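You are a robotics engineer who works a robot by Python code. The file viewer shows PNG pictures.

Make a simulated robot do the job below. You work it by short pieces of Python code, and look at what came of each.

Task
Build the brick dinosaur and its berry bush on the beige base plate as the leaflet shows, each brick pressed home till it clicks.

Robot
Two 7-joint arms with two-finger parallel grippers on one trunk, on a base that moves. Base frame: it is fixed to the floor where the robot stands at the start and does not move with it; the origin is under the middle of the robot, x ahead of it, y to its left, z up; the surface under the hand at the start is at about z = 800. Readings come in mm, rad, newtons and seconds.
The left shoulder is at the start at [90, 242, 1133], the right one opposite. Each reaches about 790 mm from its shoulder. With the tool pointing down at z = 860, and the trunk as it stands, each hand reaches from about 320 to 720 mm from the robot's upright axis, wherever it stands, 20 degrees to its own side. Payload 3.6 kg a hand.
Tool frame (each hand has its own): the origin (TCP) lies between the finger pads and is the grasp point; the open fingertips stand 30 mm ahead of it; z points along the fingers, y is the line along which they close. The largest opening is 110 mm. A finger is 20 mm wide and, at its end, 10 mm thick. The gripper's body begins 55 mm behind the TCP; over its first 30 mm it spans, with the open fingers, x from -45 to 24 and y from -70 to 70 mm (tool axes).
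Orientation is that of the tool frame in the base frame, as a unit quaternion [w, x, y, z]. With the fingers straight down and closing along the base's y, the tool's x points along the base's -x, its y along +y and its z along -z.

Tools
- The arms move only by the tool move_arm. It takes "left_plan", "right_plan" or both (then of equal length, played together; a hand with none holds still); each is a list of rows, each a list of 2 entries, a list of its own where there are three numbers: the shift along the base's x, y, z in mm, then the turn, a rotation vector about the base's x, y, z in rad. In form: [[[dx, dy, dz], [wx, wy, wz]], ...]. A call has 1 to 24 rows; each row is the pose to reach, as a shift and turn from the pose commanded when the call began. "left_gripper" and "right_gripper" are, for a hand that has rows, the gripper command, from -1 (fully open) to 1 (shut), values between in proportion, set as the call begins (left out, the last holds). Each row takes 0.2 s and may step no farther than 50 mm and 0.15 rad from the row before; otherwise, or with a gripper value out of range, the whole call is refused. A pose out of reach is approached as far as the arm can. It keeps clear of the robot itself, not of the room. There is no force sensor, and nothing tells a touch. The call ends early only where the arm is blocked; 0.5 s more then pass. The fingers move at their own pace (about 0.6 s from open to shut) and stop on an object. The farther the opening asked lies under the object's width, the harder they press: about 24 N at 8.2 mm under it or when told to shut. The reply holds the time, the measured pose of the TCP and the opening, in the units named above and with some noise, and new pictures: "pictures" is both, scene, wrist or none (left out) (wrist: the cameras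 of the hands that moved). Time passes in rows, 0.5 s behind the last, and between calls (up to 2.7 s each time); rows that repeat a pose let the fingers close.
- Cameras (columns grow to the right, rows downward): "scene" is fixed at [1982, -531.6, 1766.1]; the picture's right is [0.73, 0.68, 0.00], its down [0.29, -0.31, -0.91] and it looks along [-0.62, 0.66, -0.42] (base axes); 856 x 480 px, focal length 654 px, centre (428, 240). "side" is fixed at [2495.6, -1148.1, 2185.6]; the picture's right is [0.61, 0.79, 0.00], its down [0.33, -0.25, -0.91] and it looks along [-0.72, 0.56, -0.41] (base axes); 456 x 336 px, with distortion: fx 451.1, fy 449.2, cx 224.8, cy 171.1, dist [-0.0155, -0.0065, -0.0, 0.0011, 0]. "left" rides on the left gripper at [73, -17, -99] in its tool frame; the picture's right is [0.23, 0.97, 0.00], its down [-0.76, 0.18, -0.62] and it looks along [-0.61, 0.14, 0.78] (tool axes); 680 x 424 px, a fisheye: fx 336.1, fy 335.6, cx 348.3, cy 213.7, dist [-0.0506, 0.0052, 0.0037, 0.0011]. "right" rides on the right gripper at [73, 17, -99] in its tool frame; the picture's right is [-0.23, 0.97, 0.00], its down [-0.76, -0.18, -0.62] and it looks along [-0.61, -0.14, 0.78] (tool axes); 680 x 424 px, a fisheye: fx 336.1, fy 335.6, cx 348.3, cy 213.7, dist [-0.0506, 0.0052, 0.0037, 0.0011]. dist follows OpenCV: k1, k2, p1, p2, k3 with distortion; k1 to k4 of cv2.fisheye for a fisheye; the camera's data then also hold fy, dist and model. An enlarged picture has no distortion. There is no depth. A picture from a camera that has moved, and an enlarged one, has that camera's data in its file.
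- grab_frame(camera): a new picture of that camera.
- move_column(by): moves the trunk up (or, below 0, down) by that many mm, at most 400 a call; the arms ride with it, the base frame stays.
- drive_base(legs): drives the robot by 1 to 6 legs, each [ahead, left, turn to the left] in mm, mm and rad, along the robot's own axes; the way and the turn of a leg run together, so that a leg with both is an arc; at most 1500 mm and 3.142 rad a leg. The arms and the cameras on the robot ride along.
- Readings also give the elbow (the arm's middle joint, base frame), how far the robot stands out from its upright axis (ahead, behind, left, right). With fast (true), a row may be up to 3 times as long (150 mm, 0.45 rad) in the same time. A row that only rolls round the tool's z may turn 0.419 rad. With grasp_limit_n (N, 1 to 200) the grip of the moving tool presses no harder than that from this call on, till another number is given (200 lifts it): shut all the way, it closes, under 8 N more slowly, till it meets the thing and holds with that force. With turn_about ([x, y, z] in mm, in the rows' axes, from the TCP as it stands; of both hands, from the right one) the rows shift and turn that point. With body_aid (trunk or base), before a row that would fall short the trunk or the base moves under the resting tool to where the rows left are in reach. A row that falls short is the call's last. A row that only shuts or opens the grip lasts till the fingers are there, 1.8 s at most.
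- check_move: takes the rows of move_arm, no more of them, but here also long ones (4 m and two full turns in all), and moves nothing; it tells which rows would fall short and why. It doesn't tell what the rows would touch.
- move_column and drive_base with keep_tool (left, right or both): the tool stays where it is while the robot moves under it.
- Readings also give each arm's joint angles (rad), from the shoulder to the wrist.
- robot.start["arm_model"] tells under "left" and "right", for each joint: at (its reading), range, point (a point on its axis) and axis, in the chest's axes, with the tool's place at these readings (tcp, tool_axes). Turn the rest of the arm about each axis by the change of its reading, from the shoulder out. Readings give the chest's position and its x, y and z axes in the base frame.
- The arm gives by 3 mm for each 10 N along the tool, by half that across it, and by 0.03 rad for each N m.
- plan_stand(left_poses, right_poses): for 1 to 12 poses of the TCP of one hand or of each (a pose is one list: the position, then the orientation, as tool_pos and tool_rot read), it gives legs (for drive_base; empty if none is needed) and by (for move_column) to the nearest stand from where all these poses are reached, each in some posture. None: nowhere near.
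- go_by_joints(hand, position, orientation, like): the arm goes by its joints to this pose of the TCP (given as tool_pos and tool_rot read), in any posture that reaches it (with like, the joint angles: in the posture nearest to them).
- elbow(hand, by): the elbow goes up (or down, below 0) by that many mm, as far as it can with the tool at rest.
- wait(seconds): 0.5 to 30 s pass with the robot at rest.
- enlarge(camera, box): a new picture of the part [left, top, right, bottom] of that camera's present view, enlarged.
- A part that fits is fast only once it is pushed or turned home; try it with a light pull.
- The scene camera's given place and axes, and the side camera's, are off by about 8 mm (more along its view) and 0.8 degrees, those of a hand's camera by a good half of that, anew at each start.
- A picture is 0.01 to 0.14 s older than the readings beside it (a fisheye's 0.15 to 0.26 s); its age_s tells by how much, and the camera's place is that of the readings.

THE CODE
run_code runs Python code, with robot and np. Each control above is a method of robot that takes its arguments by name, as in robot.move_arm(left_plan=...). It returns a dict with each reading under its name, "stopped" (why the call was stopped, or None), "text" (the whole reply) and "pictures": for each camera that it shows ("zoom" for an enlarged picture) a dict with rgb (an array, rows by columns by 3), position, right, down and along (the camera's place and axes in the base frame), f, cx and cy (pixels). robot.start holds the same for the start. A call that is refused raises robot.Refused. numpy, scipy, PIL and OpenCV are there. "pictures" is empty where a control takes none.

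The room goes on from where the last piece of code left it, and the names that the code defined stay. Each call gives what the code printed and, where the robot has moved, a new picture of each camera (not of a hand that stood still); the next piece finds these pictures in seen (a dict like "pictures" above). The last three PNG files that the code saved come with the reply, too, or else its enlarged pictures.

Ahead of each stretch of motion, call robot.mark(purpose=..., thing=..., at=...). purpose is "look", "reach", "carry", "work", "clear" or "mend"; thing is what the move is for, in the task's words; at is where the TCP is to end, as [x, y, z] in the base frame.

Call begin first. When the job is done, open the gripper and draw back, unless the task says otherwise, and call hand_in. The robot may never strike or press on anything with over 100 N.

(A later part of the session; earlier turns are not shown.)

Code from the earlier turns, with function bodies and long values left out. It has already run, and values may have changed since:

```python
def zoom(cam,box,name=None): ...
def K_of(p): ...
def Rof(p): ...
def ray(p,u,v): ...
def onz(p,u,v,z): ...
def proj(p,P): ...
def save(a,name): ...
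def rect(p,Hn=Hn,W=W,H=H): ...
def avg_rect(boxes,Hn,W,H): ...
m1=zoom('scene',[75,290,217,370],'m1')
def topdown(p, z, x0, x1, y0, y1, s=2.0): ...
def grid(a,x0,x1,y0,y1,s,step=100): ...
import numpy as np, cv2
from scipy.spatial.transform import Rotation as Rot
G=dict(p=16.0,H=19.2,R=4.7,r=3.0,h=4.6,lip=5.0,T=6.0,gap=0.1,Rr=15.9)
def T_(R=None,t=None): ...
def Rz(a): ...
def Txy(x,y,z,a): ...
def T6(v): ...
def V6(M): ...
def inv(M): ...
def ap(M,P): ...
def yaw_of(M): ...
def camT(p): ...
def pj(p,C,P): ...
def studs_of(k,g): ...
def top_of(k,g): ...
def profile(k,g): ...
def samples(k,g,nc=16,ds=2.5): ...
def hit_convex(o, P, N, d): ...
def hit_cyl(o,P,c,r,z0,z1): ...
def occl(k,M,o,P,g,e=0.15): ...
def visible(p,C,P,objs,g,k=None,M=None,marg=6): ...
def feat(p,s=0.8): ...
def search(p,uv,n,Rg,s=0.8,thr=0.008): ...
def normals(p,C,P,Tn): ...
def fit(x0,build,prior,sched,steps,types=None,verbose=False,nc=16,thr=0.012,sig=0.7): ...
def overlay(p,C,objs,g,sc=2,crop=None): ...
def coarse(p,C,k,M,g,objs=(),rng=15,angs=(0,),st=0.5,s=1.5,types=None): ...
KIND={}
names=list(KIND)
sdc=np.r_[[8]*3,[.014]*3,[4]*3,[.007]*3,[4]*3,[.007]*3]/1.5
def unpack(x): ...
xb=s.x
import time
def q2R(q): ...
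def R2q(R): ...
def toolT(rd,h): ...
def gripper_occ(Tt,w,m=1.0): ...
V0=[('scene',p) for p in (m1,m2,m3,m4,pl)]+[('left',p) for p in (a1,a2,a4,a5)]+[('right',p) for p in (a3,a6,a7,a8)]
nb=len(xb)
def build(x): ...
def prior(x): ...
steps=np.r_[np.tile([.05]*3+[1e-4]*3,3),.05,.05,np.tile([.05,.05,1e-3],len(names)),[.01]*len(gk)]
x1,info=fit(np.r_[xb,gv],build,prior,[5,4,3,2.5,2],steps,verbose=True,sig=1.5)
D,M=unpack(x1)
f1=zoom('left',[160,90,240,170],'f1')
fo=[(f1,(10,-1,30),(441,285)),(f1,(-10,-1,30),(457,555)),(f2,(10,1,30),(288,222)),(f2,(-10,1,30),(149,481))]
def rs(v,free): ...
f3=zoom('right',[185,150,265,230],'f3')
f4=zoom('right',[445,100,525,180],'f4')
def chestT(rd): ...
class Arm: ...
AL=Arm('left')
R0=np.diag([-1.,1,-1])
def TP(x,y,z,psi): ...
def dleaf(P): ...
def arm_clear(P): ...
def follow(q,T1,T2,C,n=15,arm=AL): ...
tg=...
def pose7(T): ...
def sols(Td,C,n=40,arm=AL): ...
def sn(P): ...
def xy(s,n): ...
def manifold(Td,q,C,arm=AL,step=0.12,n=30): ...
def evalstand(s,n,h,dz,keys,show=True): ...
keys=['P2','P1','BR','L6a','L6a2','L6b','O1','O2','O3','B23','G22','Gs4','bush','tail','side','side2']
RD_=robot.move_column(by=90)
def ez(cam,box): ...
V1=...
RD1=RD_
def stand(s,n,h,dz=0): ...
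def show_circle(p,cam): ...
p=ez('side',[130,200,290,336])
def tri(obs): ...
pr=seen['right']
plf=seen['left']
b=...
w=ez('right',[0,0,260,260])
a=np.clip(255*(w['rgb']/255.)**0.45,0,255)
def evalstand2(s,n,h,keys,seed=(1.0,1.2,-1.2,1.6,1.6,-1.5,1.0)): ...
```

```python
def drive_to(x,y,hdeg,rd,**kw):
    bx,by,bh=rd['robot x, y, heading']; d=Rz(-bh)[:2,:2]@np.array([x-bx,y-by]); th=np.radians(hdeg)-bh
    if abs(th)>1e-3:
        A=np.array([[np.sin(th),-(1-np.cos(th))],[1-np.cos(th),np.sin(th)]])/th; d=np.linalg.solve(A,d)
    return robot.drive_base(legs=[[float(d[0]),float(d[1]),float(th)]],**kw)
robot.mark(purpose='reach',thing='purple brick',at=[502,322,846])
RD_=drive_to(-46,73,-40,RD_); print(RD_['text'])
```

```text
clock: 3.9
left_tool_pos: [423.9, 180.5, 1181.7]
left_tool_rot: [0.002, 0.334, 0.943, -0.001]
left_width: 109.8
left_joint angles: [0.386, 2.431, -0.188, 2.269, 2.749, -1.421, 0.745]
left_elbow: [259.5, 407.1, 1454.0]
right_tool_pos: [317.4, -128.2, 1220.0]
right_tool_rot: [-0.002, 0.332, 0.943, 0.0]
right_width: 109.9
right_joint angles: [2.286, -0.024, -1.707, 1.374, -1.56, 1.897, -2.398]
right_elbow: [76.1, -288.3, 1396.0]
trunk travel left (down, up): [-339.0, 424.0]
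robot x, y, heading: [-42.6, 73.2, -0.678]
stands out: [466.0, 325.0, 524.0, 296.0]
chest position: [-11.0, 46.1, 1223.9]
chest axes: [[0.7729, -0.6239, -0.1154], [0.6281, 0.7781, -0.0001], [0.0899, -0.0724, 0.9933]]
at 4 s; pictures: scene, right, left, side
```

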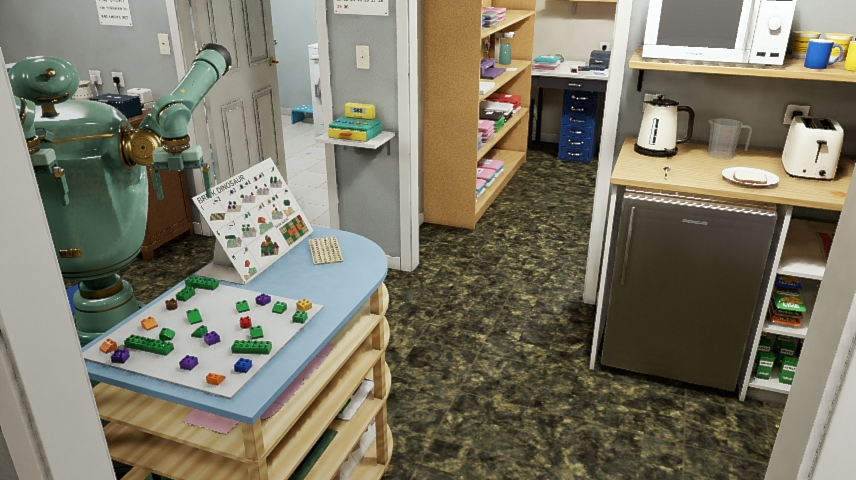

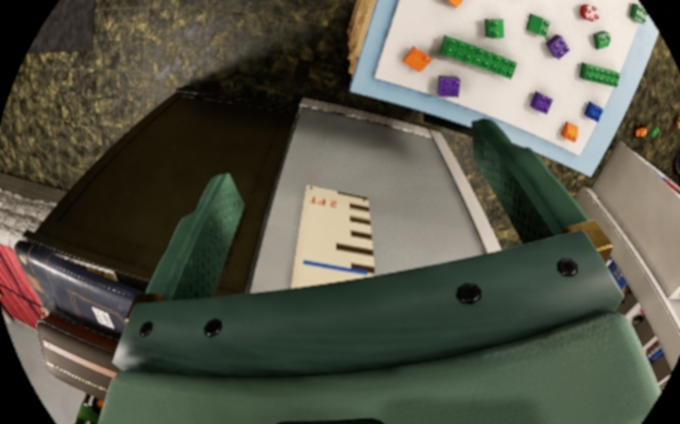

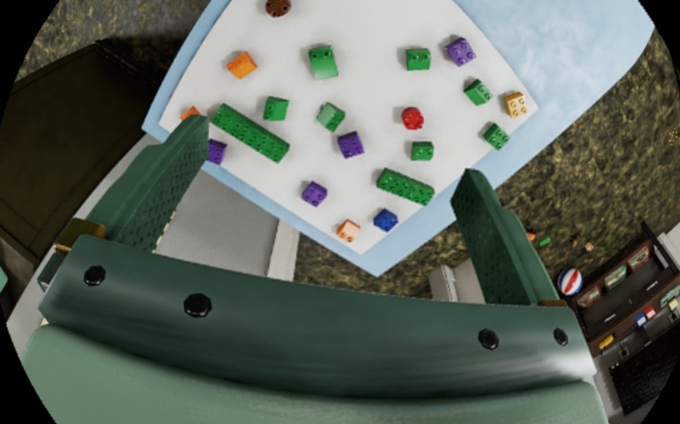

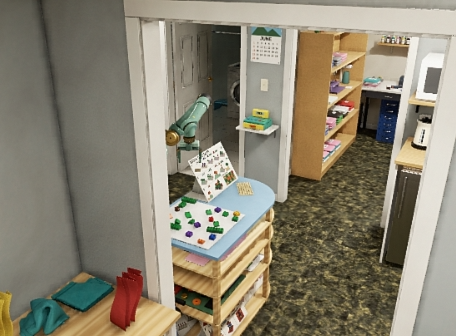

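```python
RD2=RD_
V2=[('left',ez('left',b)) for b in ([205,0,365,170],[390,20,540,165],[295,130,445,250])]+[('right',ez('right',b)) for b in ([395,0,585,145],)]
ST=[(robot.start,'left',[p for c,p in V0 if c=='left']),(robot.start,'right',[p for c,p in V0 if c=='right']),
    (RD1,'left',[p for c,p in V1 if c=='left']),(RD1,'right',[p for c,p in V1 if c=='right']),
    (RD2,'left',[p for c,p in V2 if c=='left']),(RD2,'right',[p for c,p in V2 if c=='right'])]
fo_l=fo; fo_r=[(f3,(10,-1,30),(396,226)),(f3,(-10,-1,30),(526,466)),(f4,(10,1,30),(213,240)),(f4,(-10,1,30),(210,510))]
ns=len(ST); SV=[p for c,p in V0 if c=='scene']
def build2(x):
    D,M=unpack(x); objs=[(KIND[n],M[n],1) for n in names]; views=[(p,camT(p)@D['scene'],objs) for p in SV]
    for i,(rd,h,ps) in enumerate(ST):
        Tt=toolT(rd,h); N=Tt@T6(x[nb+6*i:nb+6*i+6])@inv(Tt); go=GOs[i]
        views+=[(p,N@camT(p)@D[h],objs+go) for p in ps]
    return G,views
GOs=[gripper_occ(toolT(rd,h),110,5) for rd,h,ps in ST]
XN={'left':inv(toolT(robot.start,'left'))@camT(f1),'right':inv(toolT(robot.start,'right'))@camT(f3)}
def fres(h,Dm,pad):
    return np.concatenate([pj(p,XN[h]@Dm,np.array([[P[0],P[1]*(54.9+pad),P[2]]]))[0]-uv for p,P,uv in (fo_l if h=='left' else fo_r)])/4
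def prior2(x):
    return np.r_[x[:18]/sdc/1.3,(x[18]-800)/10,(x[20:nb]-xb[20:])/np.tile([20,20,.2],len(names)),x[nb:nb+6*ns]/np.tile([.5]*3+[.002]*3,ns),fres('left',T6(x[6:12]),x[-1]),fres('right',T6(x[12:18]),x[-1]),(x[-1]-1)/1]
st2=np.r_[steps[:nb],np.tile([.05]*3+[1e-4]*3,ns),.05]
t=time.time()
x2,info=fit(np.r_[x1[:nb],np.zeros(6*ns),1],build2,prior2,[9,6,4,2.5,2],st2,verbose=True,sig=1.5,nc=10)
print(time.time()-t); print(x2[:20].round(4)); print(info['sd'][:20].round(4)); print(x2[nb:-1].reshape(-1,6).round(4),x2[-1]); print(prior2(x2)[-17:].round(1))
D,M=unpack(x2); print(M['PL'][:3,3],np.degrees(yaw_of(M['PL'])),M['P3'][:3,3]); print((XN['left']@D['left']).round(4))
g,views=build2(x2)
for vi in range(len(views)): 
    v=[b for (a,_),b in info['per'].items() if a==vi]; print(vi,round(sum(a*b for a,b in v)/sum(a for a,b in v),2),end='; ')
```

```text
R 9 n 31119 med 0.674 inl 0.58
R 6 n 30889 med 0.343 inl 0.77
R 4 n 30867 med 0.269 inl 0.88
R 2.5 n 30607 med 0.25 inl 0.93
R 2 n 30364 med 0.247 inl 0.94
22.865158319473267
[  1.8859  -7.1225   1.6598  -0.0006  -0.0135  -0.0061   3.5455  -0.2112   7.5023  -0.0047   0.006    0.001   -0.1906   0.261   -0.9047   0.0012   0.0077   0.0065
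 800.9739 809.2419]
[1.7044 0.9831 0.8014 0.0001 0.001  0.0005 0.2351 0.252  0.8528 0.0012 0.0013 0.0012 0.2476 0.265  0.8748 0.0012 0.0013 0.0012 0.7963 0.795 ]
[[ 0.1518 -0.375   0.12   -0.0002  0.0011 -0.0012]
 [-1.2732  0.2336  0.3309 -0.0012  0.0007 -0.0004]
 [ 0.3352  0.7667  0.4099  0.      0.0001 -0.0015]
 [ 0.3859 -0.9947  0.026   0.002  -0.0011 -0.0001]
 [-0.5236  1.1221 -0.4551 -0.0001 -0.0015 -0.0005]
 [ 1.0362 -1.1575 -0.4011 -0.0001  0.0003  0.0001]] 1.2878254130837055
[ 0.  -1.6 -0.4 -0.1 -0.4  0.8 -0.7  0.7  0.1 -0.9  0.9  0.2  0.7  0.   0.4  0.4  0.3]
[349.03698789 670.14634641 800.97387825] 148.34511509517492 [503.2263651  325.05644309 809.24192461]
[[  0.2308  -0.7566  -0.6117  68.6587]
 [  0.973    0.1761   0.1492 -12.16  ]
 [ -0.0052  -0.6297   0.7768 -92.0725]
 [  0.       0.       0.       1.    ]]
0 0.96; 1 0.95; 2 0.95; 3 0.94; 4 0.95; 5 0.96; 6 0.96; 7 0.95; 8 0.76; 9 0.92; 10 0.93; 11 0.92; 12 0.91; 13 0.96; 14 0.95; 15 0.91; 16 0.95; 17 0.93; 18 0.93; 19 0.97; 20 0.95; 21 0.96; 22 0.9;
at 4 s; pictures: 056_zoom.png, 057_zoom.png, 058_zoom.png
```

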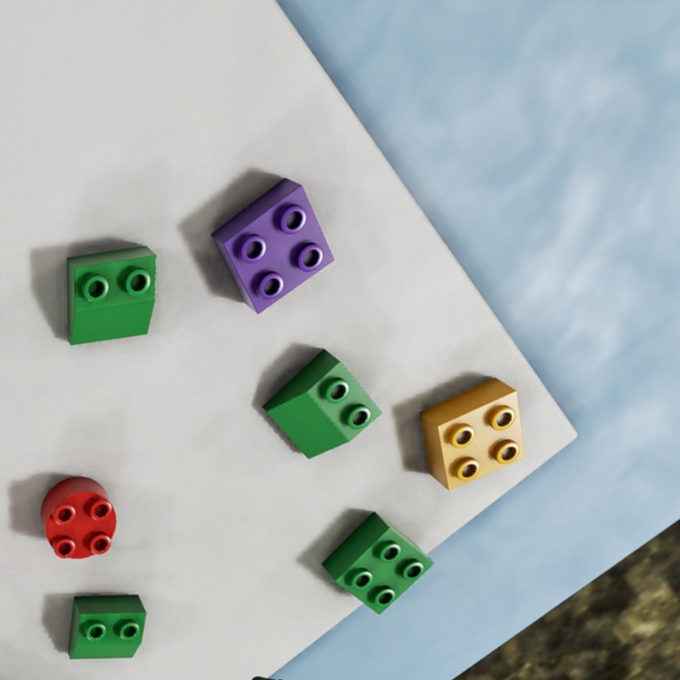

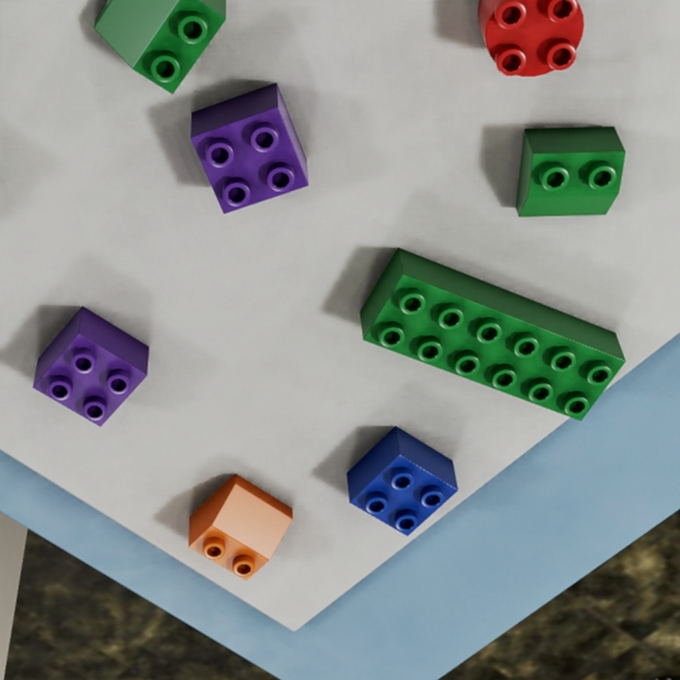

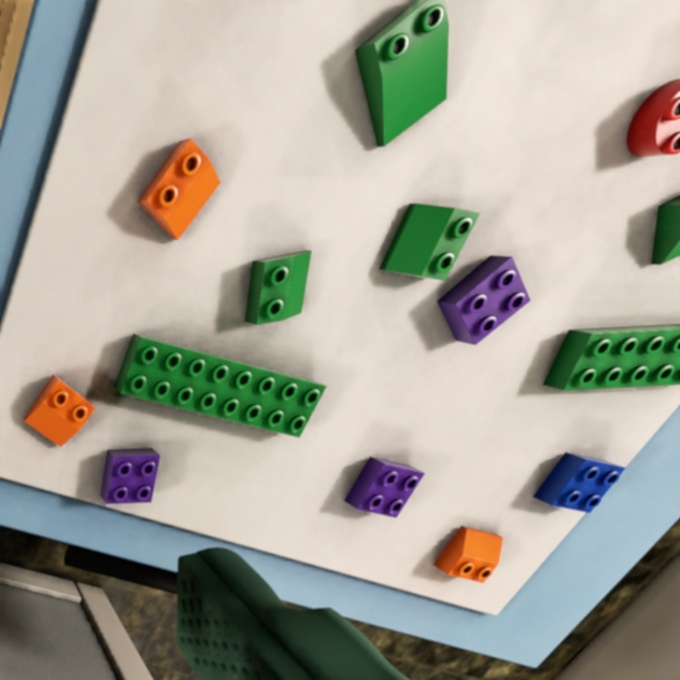

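```python
WM={n:M[n].copy() for n in names}; XL=XN['left']@D['left']; CS=camT(m1)@D['scene']; ZMAT=x2[19]
HB=19.2
# name, u, v, layer, yaw in plate, grasp x in brick, closing: 'y' across the brick / 'x' along it, psi offset at placing (from plate yaw)
PLAN=[('P3',32,32,0,0,0),('P4',32,-32,0,0,0),('P2',-32,32,0,0,0),('P1',-32,-32,0,0,0),
('BR',80,32,0,0,0),('S3',-72,0,0,0,6),('RD',80,32,1,0,0),('Gs5',-64,0,1,0,7),
('L6b',-32,0,1,90,0),('L6a',32,0,1,90,0),('L8',0,0,2,0,0),
('Gs2',-32,32,2,-90,3),('Gs4',32,32,2,-90,3),('Gs1',-32,-32,2,90,3),('Gs3',32,-32,2,90,3),
('O1',-32,0,3,0,4),('O3',0,0,3,180,4),('G22',48,0,3,0,0),('Y',48,0,4,0,0),('B23',56,0,5,0,-8),('O2',48,0,6,0,4)]
def foot(n,Mn):
    k=KIND[n]; a=k[1]*8;b=k[2]*8
    if k[0]=='round': t=np.linspace(0,2*np.pi,24,endpoint=False); P=np.c_[16*np.cos(t),16*np.sin(t),0*t]
    else: P=np.array([[a,b,0],[-a,b,0],[-a,-b,0],[a,-b,0]])
    return ap(Mn,P)[:,:2].astype(np.float32)
def room(n,psi,gx,w,left):
    c=ap(WM[n],[gx,0,0]); T=Txy(c[0],c[1],0,np.radians(psi)); best=(99,None)
    xs,ys=np.meshgrid(np.linspace(-10,10,11),np.linspace(w/2,w/2+12,7)); P=np.c_[xs.ravel(),ys.ravel(),0*xs.ravel()]; P=ap(T,np.vstack([P,P*[1,-1,1]]))
    for m in left:
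        if m==n: continue
        f=foot(m,WM[m]); d=min(-cv2.pointPolygonTest(f,(float(a),float(b)),True) for a,b,_ in P)
        if d<best[0]: best=(round(d,1),m)
    return best
left=[n for n in names if n!='PL']
wrap=lambda a:(a+180)%360-180
for n,u,v,L,yw,gx in PLAN:
    y=np.degrees(yaw_of(WM[n])); o=[]
    for k in range(4):
        ps=wrap(y+90*k)
        if KIND[n][0]=='slope' and k%2: continue
        if -100<ps<125: o.append((round(ps),room(n,ps,gx,46 if (k%2==0 or KIND[n][1]==2) else 110,left)))
    print(n,WM[n][:2,3].round(),round(y),o); left.remove(n)
Cc=chestT(RD_); qn=np.array(RD_['left_joint angles'])
Th=TP(WM['P3'][0,3],WM['P3'][1,3],895,12)
qh,ok=AL.ik(Th,(0.8,1.7,-1.25,1.9,1.9,-1.2,1.4),Cc); print(qh.round(2),ok)
for t in np.linspace(0,1,9):
    T,P,_=AL.fk(qn+t*(qh-qn),Cc); print(T[:3,3].round(),T[:3,2].round(2),P[3].round(),arm_clear(P))
q,ok=follow(qn,toolT(RD_,'left'),Th,Cc); print('straight',q.round(2),ok)
```

```text
P3 [503. 325.] 12 [(12, (10.8, 'Gs3')), (102, (17.1, 'Gs4')), (-78, (17.1, 'Gs4'))]
P4 [577. 120.] -5 [(-5, (23.2, 'Gs2')), (85, (0.5, 'Gs2')), (-95, (0.5, 'Gs2'))]
P2 [635.  25.] 27 [(27, (70.8, 'O3')), (117, (46.4, 'O3')), (-63, (46.4, 'O3'))]
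P1 [486. -80.] 40 [(40, (11.7, 'L8')), (-50, (17.1, 'O1'))]
BR [340. 128.] 90 [(90, (18.4, 'B23')), (-90, (18.4, 'B23')), (0, (3.5, 'B23'))]
S3 [445. 142.] 165 [(-15, (49.6, 'Gs1'))]
RD [575. 222.] 71 [(71, (8.6, 'Gs5')), (-19, (35.7, 'Gs5'))]
Gs5 [637. 216.] 156 [(-24, (34.8, 'L6b'))]
L6b [688. 169.] 40 [(40, (23.8, 'BL')), (-50, (65.0, 'BL'))]
L6a [287. 252.] 28 [(28, (11.5, 'B23')), (118, (47.7, 'B23')), (-62, (47.7, 'B23'))]
L8 [489.  -8.] 26 [(26, (0.9, 'Gs1')), (116, (19.0, 'O1')), (-64, (19.0, 'O1'))]
Gs2 [522. 113.] 30 [(30, (47.7, 'Gs1'))]
Gs4 [574. 331.] 113 [(113, (14.8, 'Y')), (-67, (14.8, 'Y'))]
Gs1 [475.  48.] -133 [(47, (34.7, 'O2'))]
Gs3 [494. 263.] 162 [(-18, (99, None))]
O1 [418. -82.] 96 [(96, (94.6, 'O2')), (-84, (94.6, 'O2'))]
O3 [735.  41.] -65 [(-65, (38.7, 'BL')), (115, (38.7, 'BL'))]
G22 [657. 342.] 31 [(31, (5.6, 'Y')), (121, (34.3, 'Y')), (-59, (34.3, 'Y'))]
Y [614. 388.] 2 [(2, (99, None)), (92, (99, None)), (-88, (99, None))]
B23 [312. 185.] -66 [(-66, (99, None)), (24, (85.4, 'O2')), (114, (99, None))]
O2 [391.  40.] -177 [(3, (99, None))]
[ 0.77  1.81 -1.31  1.94  1.81 -1.06  1.35] True
[ 423.  181. 1180.] [ 0. -0. -1.] [ 259.  405. 1454.] [113, 170, 312, 286]
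[ 451.  204. 1161.] [ 0.03 -0.05 -1.  ] [ 267.  425. 1433.] [113, 164, 301, 280]
[ 475.  228. 1135.] [ 0.04 -0.07 -1.  ] [ 275.  442. 1411.] [113, 157, 288, 272]
[ 493.  251. 1103.] [ 0.05 -0.09 -0.99] [ 284.  455. 1387.] [113, 150, 273, 264]
[ 506.  273. 1066.] [ 0.05 -0.09 -0.99] [ 293.  466. 1362.] [113, 143, 258, 256]
[ 513.  291. 1025.] [ 0.05 -0.08 -1.  ] [ 303.  474. 1337.] [112, 136, 242, 244]
[514. 306. 982.] [ 0.03 -0.06 -1.  ] [ 313.  478. 1312.] [109, 129, 226, 226]
[511. 317. 938.] [ 0.02 -0.03 -1.  ] [ 323.  479. 1287.] [106, 122, 210, 205]
[503. 325. 895.] [ 0.  0. -1.] [ 333.  477. 1263.] [102, 115, 195, 181]
straight [ 0.04  1.94 -0.8   1.94  1.89 -0.75  1.24] True
at 4 s; pictures: none, as the robot has not moved
```

```python
from scipy.spatial.transform import Slerp
CMD={}
LOG=[]
def gcmd(w): return float(np.clip(1-2*w/110,-1,1))
def rows_of(Ts,T0):
    return [[[float(a) for a in T[:3,3]-T0[:3,3]],[float(a) for a in Rot.from_matrix(T[:3,:3]@T0[:3,:3].T).as_rotvec()]] for T in Ts]
def interp(Ta,Tb,t):
    rv=Rot.from_matrix(Tb[:3,:3]@Ta[:3,:3].T).as_rotvec()
    return T_(Rot.from_rotvec(rv*t).as_matrix()@Ta[:3,:3],Ta[:3,3]+t*(Tb[:3,3]-Ta[:3,3]))
def line(Ta,Tb,n,ease=True):
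    t=np.arange(1,n+1)/n
    if ease: t=0.5*t+0.5*(3*t*t-2*t**3)
    return [interp(Ta,Tb,a) for a in t]
def psi_of(T): return np.degrees(yaw_of(T_(T[:3,:3]@R0)))
def status(rd):
    T=toolT(rd,'left'); P=AL.fk(rd['left_joint angles'],chestT(rd))[1]; e=V6(inv(CMD['left'])@T); d=T[:3,3]-CMD['left'][:3,3]
    print('t%.0f'%rd['clock'],'pos',T[:3,3],'psi %.1f'%psi_of(T),'err',d.round(1),e[3:].round(3),'w',rd['left_width'],'q',np.round(rd['left_joint angles'],2),'elb',np.round(rd['left_elbow']),'clr',arm_clear(P),'chz',rd['chest position'][2],rd['stopped'] or '')
def mv(Ts,w=None,right=None,quiet=False,**kw):
    global RD_
    a=dict(left_plan=rows_of(Ts,CMD['left']))
    if w is not None: a['left_gripper']=gcmd(w)
    if right is not None: a['right_plan']=right
    RD_=robot.move_arm(**a,**kw); CMD['left']=Ts[-1].copy(); LOG.append((CMD['left'],{k:v for k,v in RD_.items() if k!='pictures'}))
    if not quiet: status(RD_)
    if RD_['stopped']: print(RD_['text']); raise RuntimeError('stopped')
    return RD_
def gj(T,like):
    global RD_
    RD_=robot.go_by_joints(hand='left',position=[float(a) for a in T[:3,3]],orientation=[float(a) for a in R2q(T[:3,:3])],like=[float(a) for a in like])
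    CMD['left']=T.copy(); status(RD_)
    if RD_['stopped']: print(RD_['text']); raise RuntimeError('stopped')
robot.mark(purpose='reach',thing='purple brick',at=[503,325,846])
x,y=WM['P3'][:2,3]
Th=TP(x,y,985,12); qh,ok=AL.ik(Th,qh,Cc)
gj(Th,qh); print(RD_['text'])
n=6; tt=np.arange(1,n+1)/n; tt=0.5*tt+0.5*(3*tt**2-2*tt**3)
rp=[[[-175*a,-125*a,0.],[0.,0.,-0.5*a]] for a in tt]
mv(line(CMD['left'],TP(x,y,880,12),n),w=46,right=rp); print(RD_['text'])
```

```text
t7 pos [503.8 324.8 985.4] psi 11.8 err [ 0.6 -0.3  0.4] [0.002 0.    0.003] w 109.8 q [ 0.77  1.97 -1.11  2.04  2.04 -1.26  1.35] elb [ 303.  488. 1309.] clr [111, 130, 224, 222] chz 1226.6 
clock: 6.6
left_tool_pos: [503.8, 324.8, 985.4]
left_tool_rot: [0.0, -0.103, 0.995, -0.001]
left_width: 109.8
left_joint angles: [0.771, 1.974, -1.11, 2.037, 2.044, -1.258, 1.349]
left_elbow: [302.9, 488.1, 1309.3]
right_tool_pos: [316.9, -127.2, 1219.1]
right_tool_rot: [-0.002, 0.332, 0.943, 0.0]
right_width: 109.9
right_joint angles: [2.285, -0.024, -1.707, 1.374, -1.56, 1.897, -2.398]
right_elbow: [76.1, -288.3, 1396.0]
trunk travel left (down, up): [-339.0, 424.0]
robot x, y, heading: [-42.6, 73.1, -0.678]
stands out: [465.0, 325.0, 611.0, 296.0]
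chest position: [-11.3, 47.3, 1226.6]
chest axes: [[0.7736, -0.6232, -0.1143], [0.6273, 0.7788, -0.0003], [0.0892, -0.0715, 0.9934]]
t8 pos [503.1 324.8 880.7] psi 11.9 err [-0.1 -0.3  0.7] [-0.002  0.002  0.001] w 46.0 q [ 0.68  1.78 -1.27  1.92  1.77 -1.    1.35] elb [ 342.  475. 1262.] clr [103, 117, 192, 173] chz 1226.6 
clock: 8.4
left_tool_pos: [503.1, 324.8, 880.7]
left_tool_rot: [-0.001, -0.104, 0.995, 0.001]
left_width: 46.0
left_joint angles: [0.675, 1.777, -1.267, 1.915, 1.77, -1.005, 1.353]
left_elbow: [341.9, 474.8, 1261.5]
right_tool_pos: [142.1, -251.1, 1220.0]
right_tool_rot: [-0.001, 0.554, 0.832, -0.001]
right_width: 109.9
right_joint angles: [2.382, 0.667, -1.716, 2.066, -1.578, 1.927, -1.908]
right_elbow: [-94.6, -413.3, 1389.8]
left joints allow a turn about the tool's z of: [4.363, -1.571]
right joints allow a turn about the tool's z of: [4.887, -1.047]
trunk travel left (down, up): [-339.0, 424.0]
robot x, y, heading: [-42.6, 73.1, -0.677]
stands out: [408.0, 325.0, 615.0, 476.0]
chest position: [-11.3, 47.5, 1226.6]
chest axes: [[0.7737, -0.6232, -0.1142], [0.6273, 0.7788, -0.0004], [0.0892, -0.0713, 0.9935]]
at 8 s; pictures: scene, right, left, side
```

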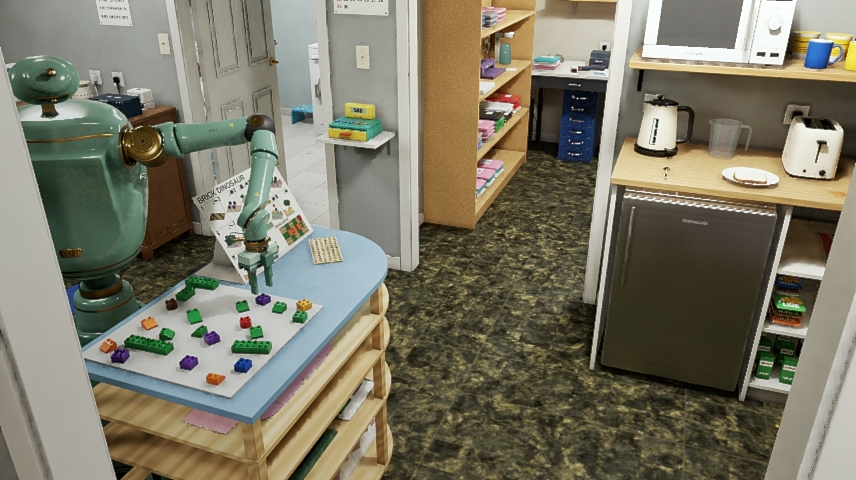

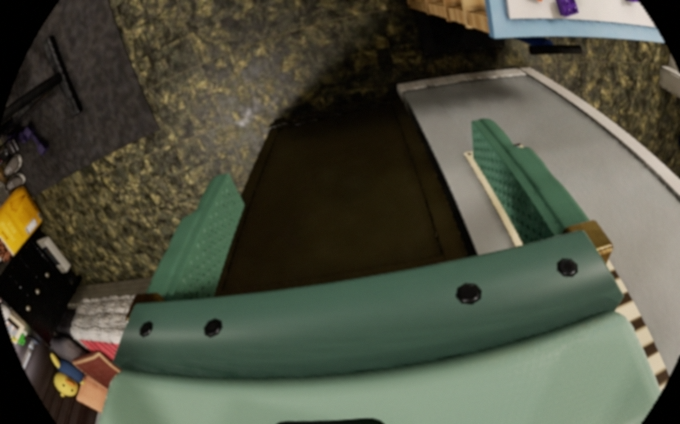

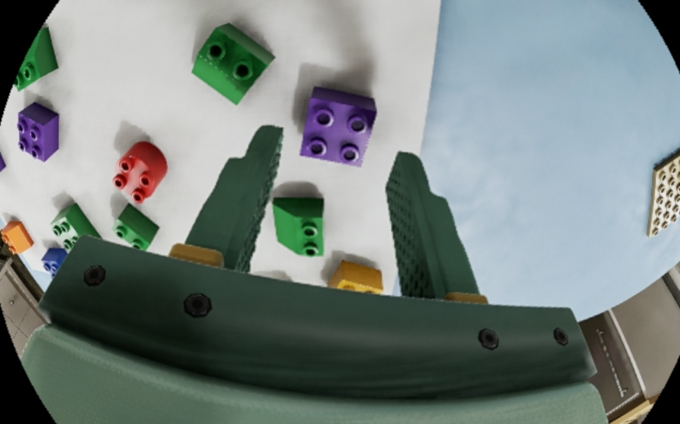

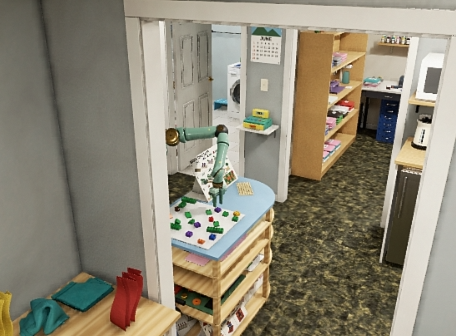

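```python
NAT={k:v for k,v in robot.start['pictures']['left'].items() if k!='rgb'}
def box_for(Pw,Tt,minhalf=45,pad=8):
    C=Tt@XL; p=dict(NAT,position=C[:3,3],right=C[:3,0],down=C[:3,1],along=C[:3,2])
    q=proj(p,Pw); c=(q.min(0)+q.max(0))/2; h=np.maximum((q.max(0)-q.min(0))/2+pad,minhalf)
    return [max(0,c[0]-h[0]),max(0,c[1]-h[1]),min(680,c[0]+h[0]),min(424,c[1]+h[1])]
def corners(k,Mw):
    a=k[1]*8;b=k[2]*8; H=top_of(k,G)+4.5
    return ap(Mw,[[x,y,z] for x in(-a,a) for y in(-b,b) for z in (0,H)])
def shot(Pw,Tt,**kw): return ez('left',box_for(Pw,Tt,**kw))
def readT(p): return camT(p)@inv(XN['left'])     # tool pose of the readings, from the picture's data
def locate(ps,objs,Tt,w,sched=(14,8,4,2.5),sd=(3,.006),verbose=False):
    go=gripper_occ(np.eye(4),w,2)
    def b(x):
        T=Tt@T6(x); o=objs+[(k,T,0) for k,_,_ in go]
        return G,[(p,T@XL,o) for p in ps]
    x,info=fit(np.zeros(6),b,lambda x:x/np.r_[[sd[0]]*3,[sd[1]]*3],sched,[.05]*3+[1e-4]*3,verbose=verbose,sig=1.5,nc=24)
    return Tt@T6(x),info,b(x)[1]
Tt=toolT(RD_,'left')
ps=[shot(corners(KIND[n],WM[n]),Tt) for n in ('P3','Gs3','Gs4','RD')]
Tt=readT(ps[0]); print(Tt.round(4))
ONMAT=[n for n in names if n!='PL']
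Tw,info,views=locate(ps,[(KIND[n],WM[n],1) for n in ONMAT],Tt,46,verbose=True)
print(V6(inv(Tt)@Tw).round(4),info['sd'].round(4))
STN=[(Tt,Tw@XL)]
save(np.hstack([overlay(*views[i],G,1) for i in (0,1)]),'a.png')
f5=ez('left',[235,105,315,185]); f6=ez('left',[365,135,445,215]); im=[]
for p in (f5,f6):
    a=p['rgb'].copy()
    for s_ in (-1,1):
        yy=s_*(23+1.29); q=pj(p,XL,np.array([[10,yy,0],[10,yy,30],[-10,yy,30],[-10,yy,0]]))
        cv2.polylines(a,[q.round().astype(np.int32)],False,(255,255,0),1); print(q[1:3].round())
    im.append(a)
save(np.hstack(im),'b.png')
```

```text
[[ -0.9779  -0.2091  -0.0039 503.0995]
 [ -0.2091   0.9779   0.0012 326.1061]
 [  0.0036   0.002   -1.     879.4193]
 [  0.       0.       0.       1.    ]]
R 14 n 809 med 4.898 inl 0.14
R 8 n 755 med 2.436 inl 0.25
R 4 n 659 med 1.285 inl 0.4
R 2.5 n 546 med 0.869 inl 0.56
[-1.2192 -0.5858 -1.1381 -0.0013  0.0144 -0.0004] [0.0484 0.0377 0.0638 0.0006 0.0008 0.0003]
[[422. 217.]
 [383. 547.]]
[[1327.  412.]
 [1215.  710.]]
[[-620.  -32.]
 [-659.  299.]]
[[288. 163.]
 [176. 462.]]
at 8 s; pictures: a.png, b.png
```

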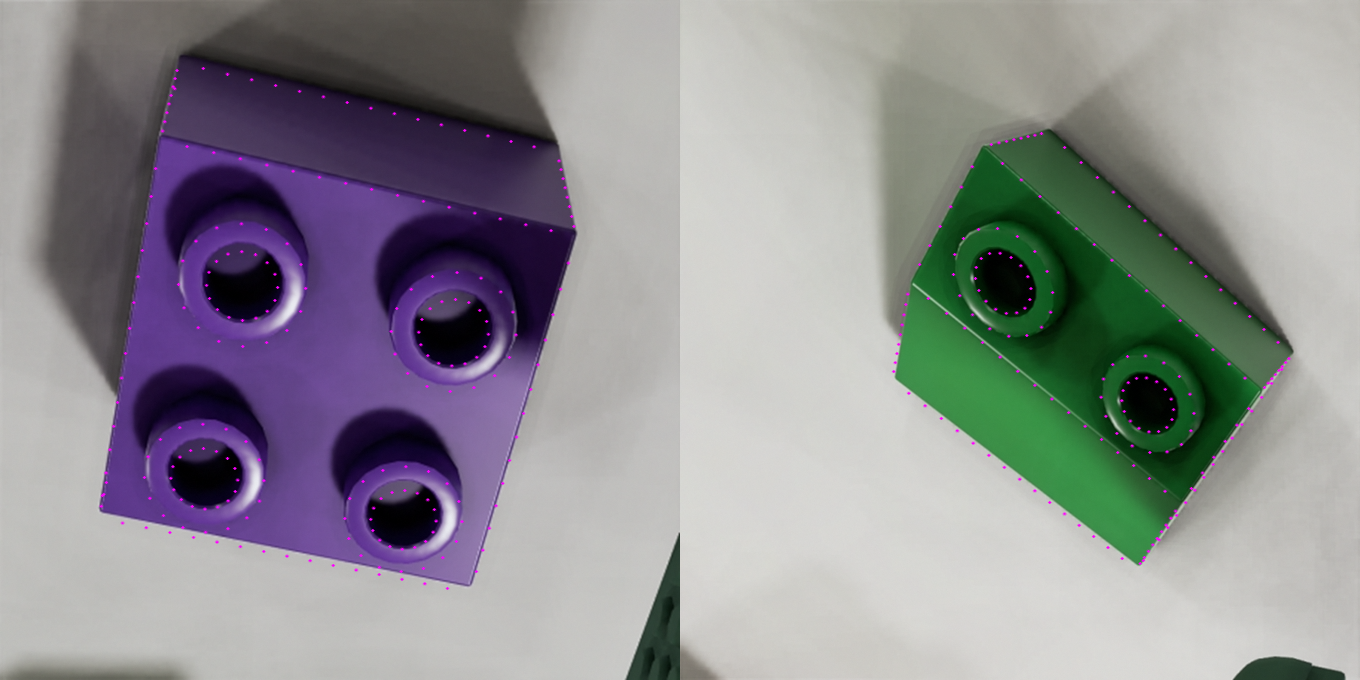

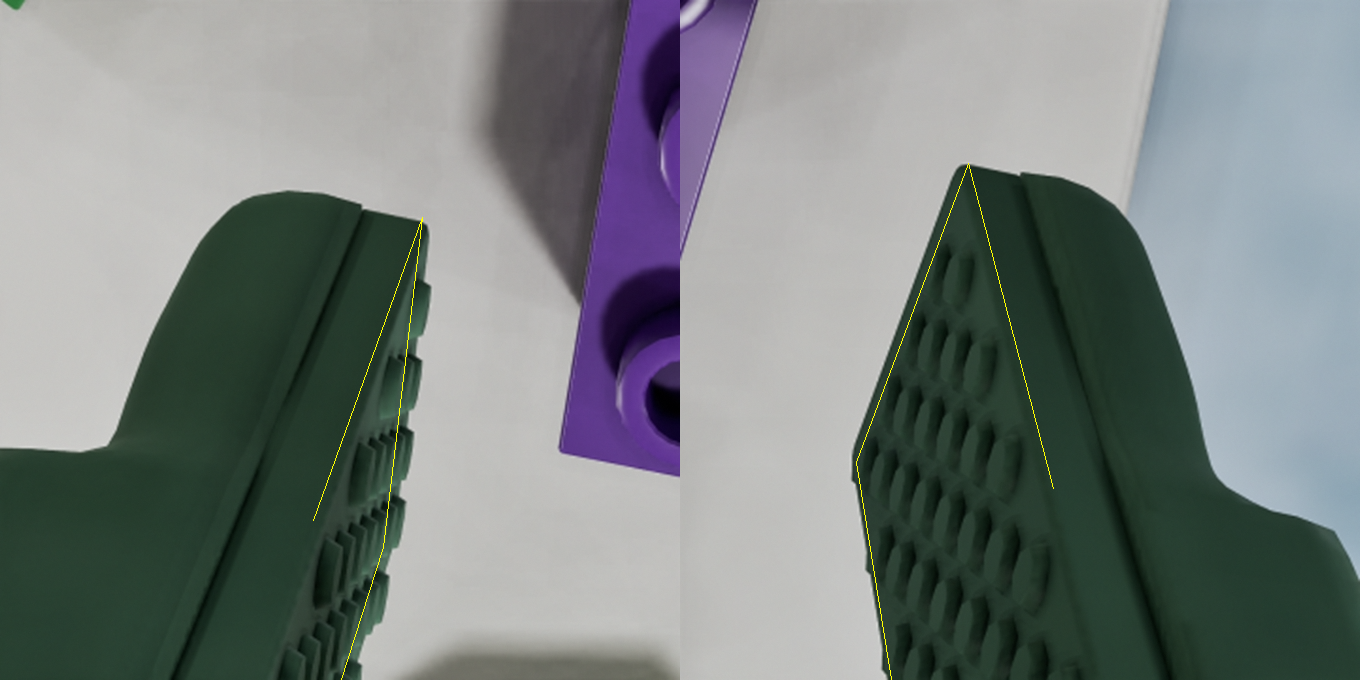

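```python
def down(p,s):
    if s>=0.95: return p
    h,w=p['rgb'].shape[:2]; W,H=int(round(w*s)),int(round(h*s)); s=W/w
    q={k:v for k,v in p.items() if isinstance(k,str)}
    q['rgb']=cv2.resize(p['rgb'],(W,H),interpolation=cv2.INTER_AREA); q['f']=p['f']*s; q['fy']=p['f']*H/h; q['cx']=p['cx']*s; q['cy']=p['cy']*H/h
    return q
def atres(p,ppm,dist=160.): 
    key=('R',ppm,dist)
    if key not in p: p[key]=down(p,ppm*dist/p['f'])
    return p[key]
def locate(ps,objs,Tt,w,sd=(3,.006),verbose=False,dist=160.):
    go=gripper_occ(np.eye(4),w,2); x=np.zeros(6)
    for ppm,sched in ((3,(8,5,3)),(6,(4,2.5))):
        pp=[atres(p,ppm,dist) for p in ps]
        def b(x):
            T=Tt@T6(x); o=objs+[(k,T,0) for k,_,_ in go]
            return G,[(p,T@XL,o) for p in pp]
        x,info=fit(x,b,lambda x:x/np.r_[[sd[0]]*3,[sd[1]]*3],sched,[.05]*3+[1e-4]*3,verbose=verbose,sig=1.5,nc=24)
    return Tt@T6(x),info,b(x)[1]
Tw,info,views=locate(ps,[(KIND[n],WM[n],1) for n in ONMAT],Tt,46,verbose=True)
print(V6(inv(Tt)@Tw).round(4),info['sd'].round(4))
nn=['P3','Gs3','Gs4','RD']; gk2=['H','R','r','h','lip','gap','Rr']; pp=[atres(p,7) for p in ps]
go=gripper_occ(np.eye(4),46,2)
def b(x):
    T=Tw@T6(x[:6]); g=dict(G); g.update(zip(gk2,x[18:]))
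    o=[(KIND[n],WM[n]@Txy(x[6+3*i],x[7+3*i],0,x[8+3*i]),1) for i,n in enumerate(nn)]+[(k,T,0) for k,_,_ in go]
    return g,[(p,T@XL,o) for p in pp]
g0=np.array([G[k] for k in gk2])
xx,info=fit(np.r_[np.zeros(18),g0],b,lambda x:np.r_[x[:6]/np.r_[2,2,2,.004,.004,.004],x[6:18]/np.tile([.2,.2,.005],4),(x[18:]-g0)/.5],(5,4,3,2.5),np.r_[[.05]*3,[1e-4]*3,np.tile([.05,.05,1e-3],4),[.01]*7],verbose=True,nc=32,sig=1.5)
print(xx[:18].round(4),dict(zip(gk2,xx[18:].round(2))),info['sd'][18:].round(2))
print(V6(inv(Tt)@Tw@T6(xx[:6])).round(4))
g,views=b(xx); save(np.hstack([overlay(ps[i],*views[i][1:],g,1) for i in (0,1)]),'a.png')
```

```text
R 8 n 906 med 1.226 inl 0.44
R 5 n 916 med 0.629 inl 0.71
R 3 n 918 med 0.56 inl 0.75
R 4 n 920 med 0.964 inl 0.52
R 2.5 n 885 med 0.79 inl 0.59
[-0.5765 -0.3648 -1.8799  0.0025  0.0016  0.0005] [0.0601 0.0491 0.0842 0.0007 0.0009 0.0003]
R 5 n 1070 med 0.389 inl 0.8
R 4 n 1076 med 0.357 inl 0.82
R 3 n 1073 med 0.328 inl 0.83
R 2.5 n 1070 med 0.293 inl 0.86
[ 0.0075 -0.0555 -0.3516 -0.0014  0.0005  0.0006 -0.041   0.0333 -0.0008  0.0299  0.0061  0.0011  0.046  -0.055   0.0004 -0.0716 -0.0718 -0.    ] {'H': np.float64(18.69), 'R': np.float64(4.59), 'r': np.float64(2.94), 'h': np.float64(4.38), 'lip': np.float64(6.57), 'gap': np.float64(0.23), 'Rr': np.float64(15.75)} [0.18 0.01 0.01 0.06 0.21 0.03 0.05]
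[-0.5695 -0.4194 -2.2317  0.0011  0.0021  0.0011]
at 8 s; pictures: a.png
```

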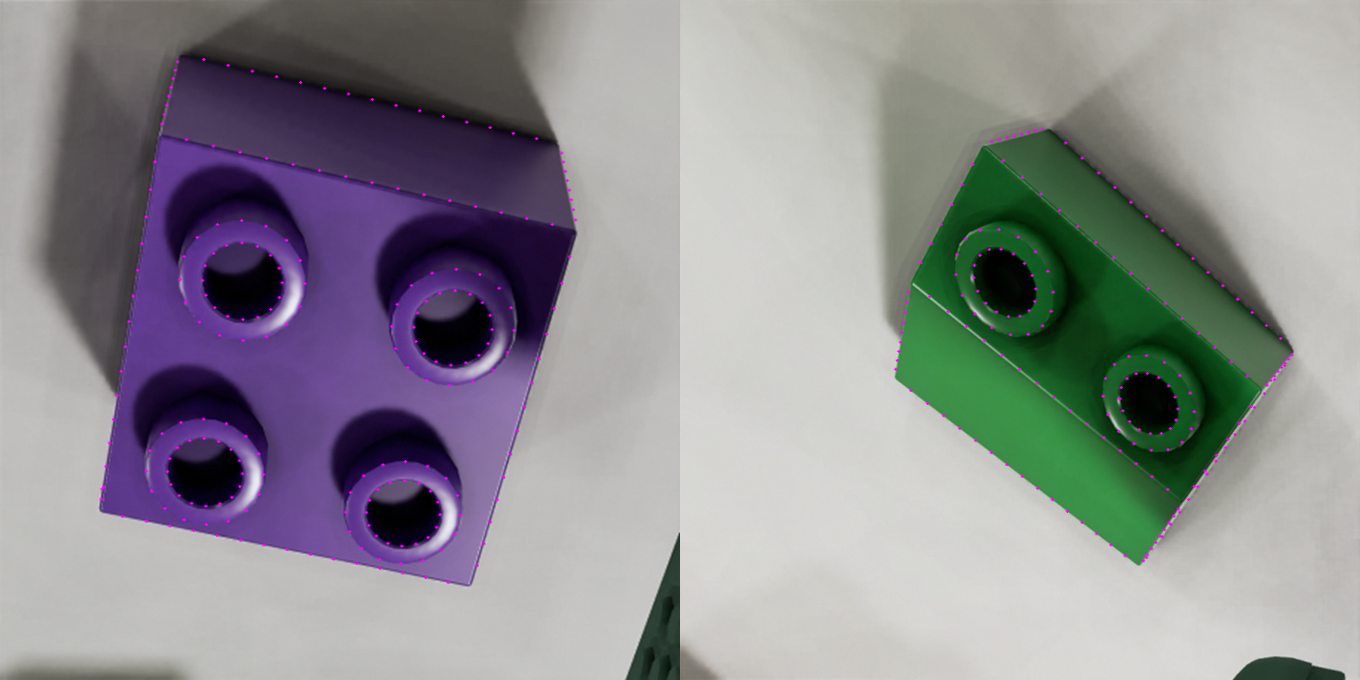

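```python
G.update(H=18.9,R=4.6,r=2.95,h=4.4,gap=0.22,lip=6.6,Rr=15.75)
Tw=Tw@T6(xx[:6])
for n in WM: WM[n][2,3]-=1.3
Tw[2,3]-=1.3; CS[2,3]-=1.3
TIP=7.3
def grasp_pose(n,gx,psi):
    c=ap(WM[n],[gx,0,TIP+30]); y=np.degrees(yaw_of(WM[n])); ps=y+90*round((psi-y)/90)
    return TP(c[0],c[1],c[2],ps)
Tg=grasp_pose('P3',0,12)
off=CMD['left'][:3,3]-Tw[:3,3]; dps=psi_of(CMD['left'])-psi_of(Tw); print(off,dps)
Tc=TP(*(Tg[:3,3]+off),psi_of(Tg)+dps)
robot.mark(purpose='reach',thing='purple brick',at=[float(a) for a in Tc[:3,3]])
mv(line(CMD['left'],Tc,3))
mv([Tc],w=0)
Cc=chestT(RD_); qn=np.array(RD_['left_joint angles'])
def target(u,v,L,yw): return WM['PL']@Txy(u,v,G['T']+L*HB,np.radians(yw))
c=ap(target(32,32,0,0),[0,0,TIP+30+12]); Th=TP(*c,-31.7); print(c)
q=qn; prev=Tc
for T in [TP(500,335,895,10),TP(440,500,905,-10),TP(c[0]+10,c[1]-15,c[2]+25,-31.7),Th]:
    q,ok=follow(q,prev,T,Cc); prev=T; P=AL.fk(q,Cc)[1]; print(q.round(2),ok,P[3].round(),arm_clear(P))
print(robot.check_move(left_plan=rows_of([TP(500,335,895,10),TP(440,500,905,-10),Th],CMD['left']))['text'])
```

```text
[-0.52656611 -0.75588229 -0.34810428] -0.008180934988255117
t10 pos [502.3 322.9 845.2] psi 11.9 err [-0.4 -1.4  0.3] [-0.002  0.002  0.003] w 46.0 q [ 0.64  1.7  -1.3   1.86  1.69 -0.94  1.36] elb [ 353.  467. 1239.] clr [98, 110, 177, 156] chz 1226.6 
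t10 pos [502.4 323.1 845.8] psi 11.9 err [-0.3 -1.2  0.9] [-0.002  0.002  0.003] w 30.7 q [ 0.64  1.7  -1.3   1.85  1.7  -0.94  1.36] elb [ 353.  467. 1239.] clr [98, 110, 178, 157] chz 1226.6 
[305.00415079 659.70080875 855.09393244]
[ 0.67  1.83 -1.26  1.94  1.81 -1.    1.28] True [ 333.  477. 1274.] [106, 121, 197, 178]
[ 0.86  2.11 -1.74  1.81  2.09 -0.74  0.19] True [ 258.  503. 1320.] [114, 138, 194, 181]
[ 1.35  2.37 -2.23  1.51  2.22 -0.85 -0.79] True [ 146.  532. 1276.] [114, 132, 113, 119]
[ 1.46  2.35 -2.32  1.41  2.23 -0.85 -0.86] True [ 144.  535. 1251.] [112, 121, 95, 104]
every row is in reach
at 10 s; pictures: scene, left, side
```

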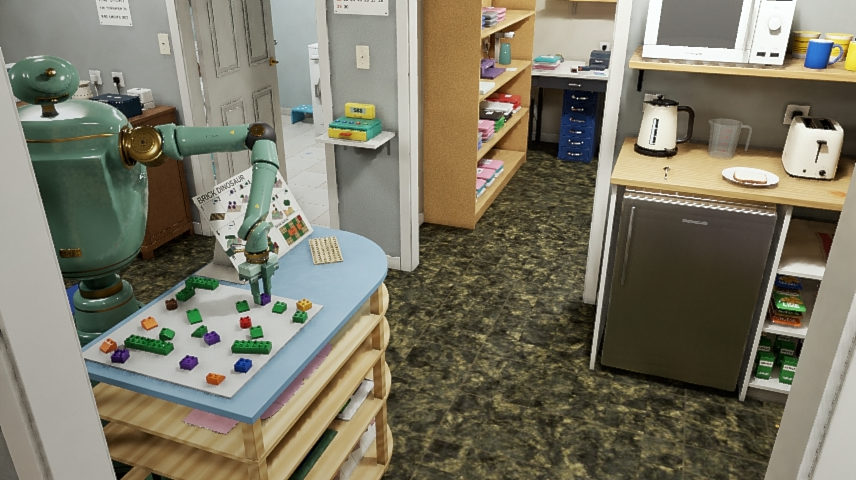

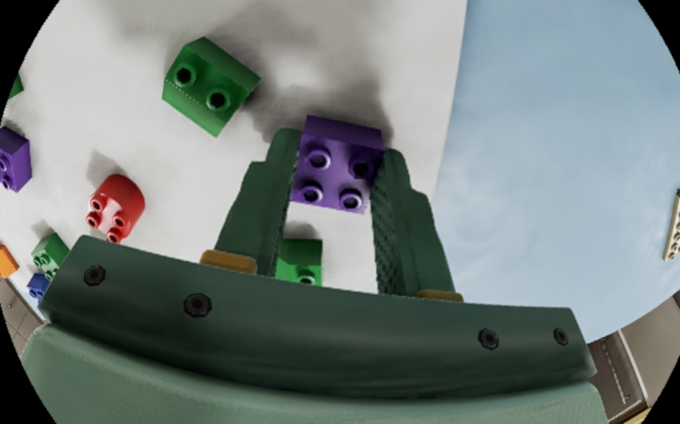

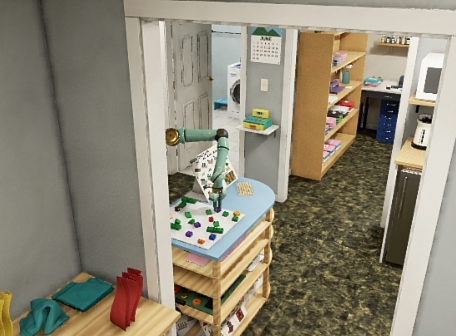

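```python
def inhand(n,Hn0,w,others=(),p=None,sd=(2,1,2,.02,.03,.02)):
    k=KIND[n]
    if p is None: p=shot(corners(k,Hn0),np.eye(4))
    go=gripper_occ(np.eye(4),w+2.2,0.6); x=np.zeros(6); sdv=np.array(sd)
    for ppm,sched in ((3,(8,5,3)),(7,(5,3,2.5))):
        pp=atres(p,ppm,135.)
        b=lambda x:(G,[(pp,XL,[(k,Hn0@T6(x),1)]+go)])
        x,info=fit(x,b,lambda x:x/sdv,sched,[.05]*3+[1e-4]*3,sig=1.0,nc=32)
    return Hn0@T6(x),info,(p,XL,b(x)[1][0][2])
HP=np.array([[x,y,z] for x in(-45,24) for y in(-72,0,72) for z in(-55,-100)]+[[x,y,z] for x in (60,92) for y in (-35,5) for z in (-85,-120)]+[[x,y,30] for x in(-10,10) for y in (-35,35)],float)
def path(wps,r=35,vmax=46,wmax=0.135,rot=(0.1,0.85)):
    """wps: first and last are poses, the others points; corners are rounded, speed is eased"""
    Ta,Tb=wps[0],wps[-1]; P=[Ta[:3,3]]+[np.array(a,float) for a in wps[1:-1]]+[Tb[:3,3]]
    Q=[P[0]]
    for i in range(1,len(P)-1):
        d0=P[i-1]-P[i]; d1=P[i+1]-P[i]; L0,L1=np.linalg.norm(d0),np.linalg.norm(d1)
        if min(L0,L1)<1e-6: continue
        steep0=abs(d0[2])>.8*L0; steep1=abs(d1[2])>.8*L1
        a=P[i]+d0*(min(0.5,r/L0) if steep0 else min(.5,70/L0)); b=P[i]+d1*(min(0.5,r/L1) if steep1 else min(.5,70/L1))
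        t=np.linspace(0,1,15)[:,None]; Q+=list((1-t)**2*a+2*t*(1-t)*P[i]+t*t*b)
    Q.append(P[-1]); Q=np.array(Q); s=np.r_[0,np.cumsum(np.linalg.norm(np.diff(Q,axis=0),axis=1)+1e-9)]; L=s[-1]
    ss=np.linspace(0,L,400); X=np.c_[[np.interp(ss,s,Q[:,i]) for i in range(3)]].T
    dpsi=wrap(psi_of(Tb)-psi_of(Ta)); a0,a1=min(28,rot[0]*L*2),L-min(22,(1-rot[1])*L)
    f=np.clip((ss-a0)/(a1-a0),0,1); f=0.6*f+0.4*(3*f*f-2*f**3)
    ang=np.linalg.norm(Rot.from_matrix(Tb[:3,:3]@Ta[:3,:3].T).as_rotvec())
    v=np.minimum(vmax,np.minimum(np.sqrt(12**2+2*16*ss),np.sqrt(7**2+2*11*(L-ss))))
    dt=np.maximum(np.diff(ss)/v[1:],np.diff(f)*ang/wmax); tt=np.r_[0,np.cumsum(dt)]; n=int(np.ceil(tt[-1]))
    out=[]
    for t in np.arange(1,n+1)/n*tt[-1]:
        T=interp(Ta,Tb,np.interp(t,tt,f)); T[:3,3]=[np.interp(t,tt,X[:,i]) for i in range(3)]; out.append(T)
    return out
def simulate(Ts,show=True):
    C=chestT(RD_); q=np.array(RD_['left_joint angles']); prev=CMD['left']; mc=999; mh=999; okk=True
    for T in Ts:
        q,ok=follow(q,prev,T,C,2); prev=T; okk&=ok; mc=min(mc,min(arm_clear(AL.fk(q,C)[1]))); mh=min(mh,dleaf(ap(T,HP)).min())
    if show: print('sim rows',len(Ts),'ok',okk,'arm clr',mc,'hand clr %.0f'%mh,'q',q.round(2))
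    return okk,mc,mh
def run(Ts,w=None,mina=25,minh=15,**kw):
    ok,mc,mh=simulate(Ts)
    assert mc>mina and mh>minh,'clearance'
    t=robot.check_move(left_plan=rows_of(Ts[:24],CMD['left']))['text']
    assert 'every row is in reach' in t,t
    if len(Ts)>24:
        h=len(Ts)//2; mv(Ts[:h],w=w,**kw); mv(Ts[h:],**kw)
    else: mv(Ts,w=w,**kw)
ONMAT.remove('P3')
H0=inv(Tg)@WM['P3']; Hh,info,v=inhand('P3',H0,30.7); print(V6(inv(H0)@Hh).round(3),info['sd'].round(3),info['med'],info['per'])
save(overlay(*v,G,1),'a.png')
Tt=readT(v[0]); ps=[shot(corners(KIND[n],WM[n]),Tt) for n in ('Gs3','RD')]
Tw,info,views=locate(ps,[(KIND[n],WM[n],1) for n in ONMAT],Tt,31); print('vision-read',V6(inv(Tt)@Tw).round(3),'vision-cmd',(Tw[:3,3]-CMD['left'][:3,3]).round(2),info['med'])
robot.mark(purpose='carry',thing='purple brick',at=[float(a) for a in c-[0,0,12]])
a=CMD['left'][:3,3]
Ts=path([CMD['left'],a+[0,0,50],[440,520,897],c+[0,0,40],Th]); print(np.array([T[:3,3] for T in Ts]).round())
run(Ts)
```

```text
[ 0.839 -0.032 -0.95   0.008 -0.022  0.004] [0.129 0.083 0.149 0.004 0.003 0.002] 0.7837939094128611 {(0, 0): (315, 0.55)}
vision-read [-0.29   1.278  0.123 -0.002  0.003 -0.002] vision-cmd [-0.15  0.08  0.75] 0.4355107634291402
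[[503. 324. 864.]
 [497. 341. 889.]
 [484. 382. 895.]
 [471. 424. 896.]
 [457. 465. 896.]
 [439. 505. 897.]
 [416. 542. 897.]
 [387. 575. 896.]
 [357. 606. 896.]
 [329. 635. 894.]
 [309. 656. 885.]
 [305. 660. 866.]
 [305. 660. 855.]]
sim rows 13 ok True arm clr 97 hand clr 43 q [ 1.45  2.35 -2.32  1.41  2.24 -0.84 -0.87]
t13 pos [302.5 660.6 855. ] psi -31.4 err [-2.5  0.9 -0.1] [ 0.001  0.002 -0.005] w 30.7 q [ 1.47  2.37 -2.32  1.41  2.22 -0.86 -0.85] elb [ 143.  537. 1249.] clr [111, 120, 93, 103] chz 1225.8
at 13 s; pictures: scene, left, side, a.png
```

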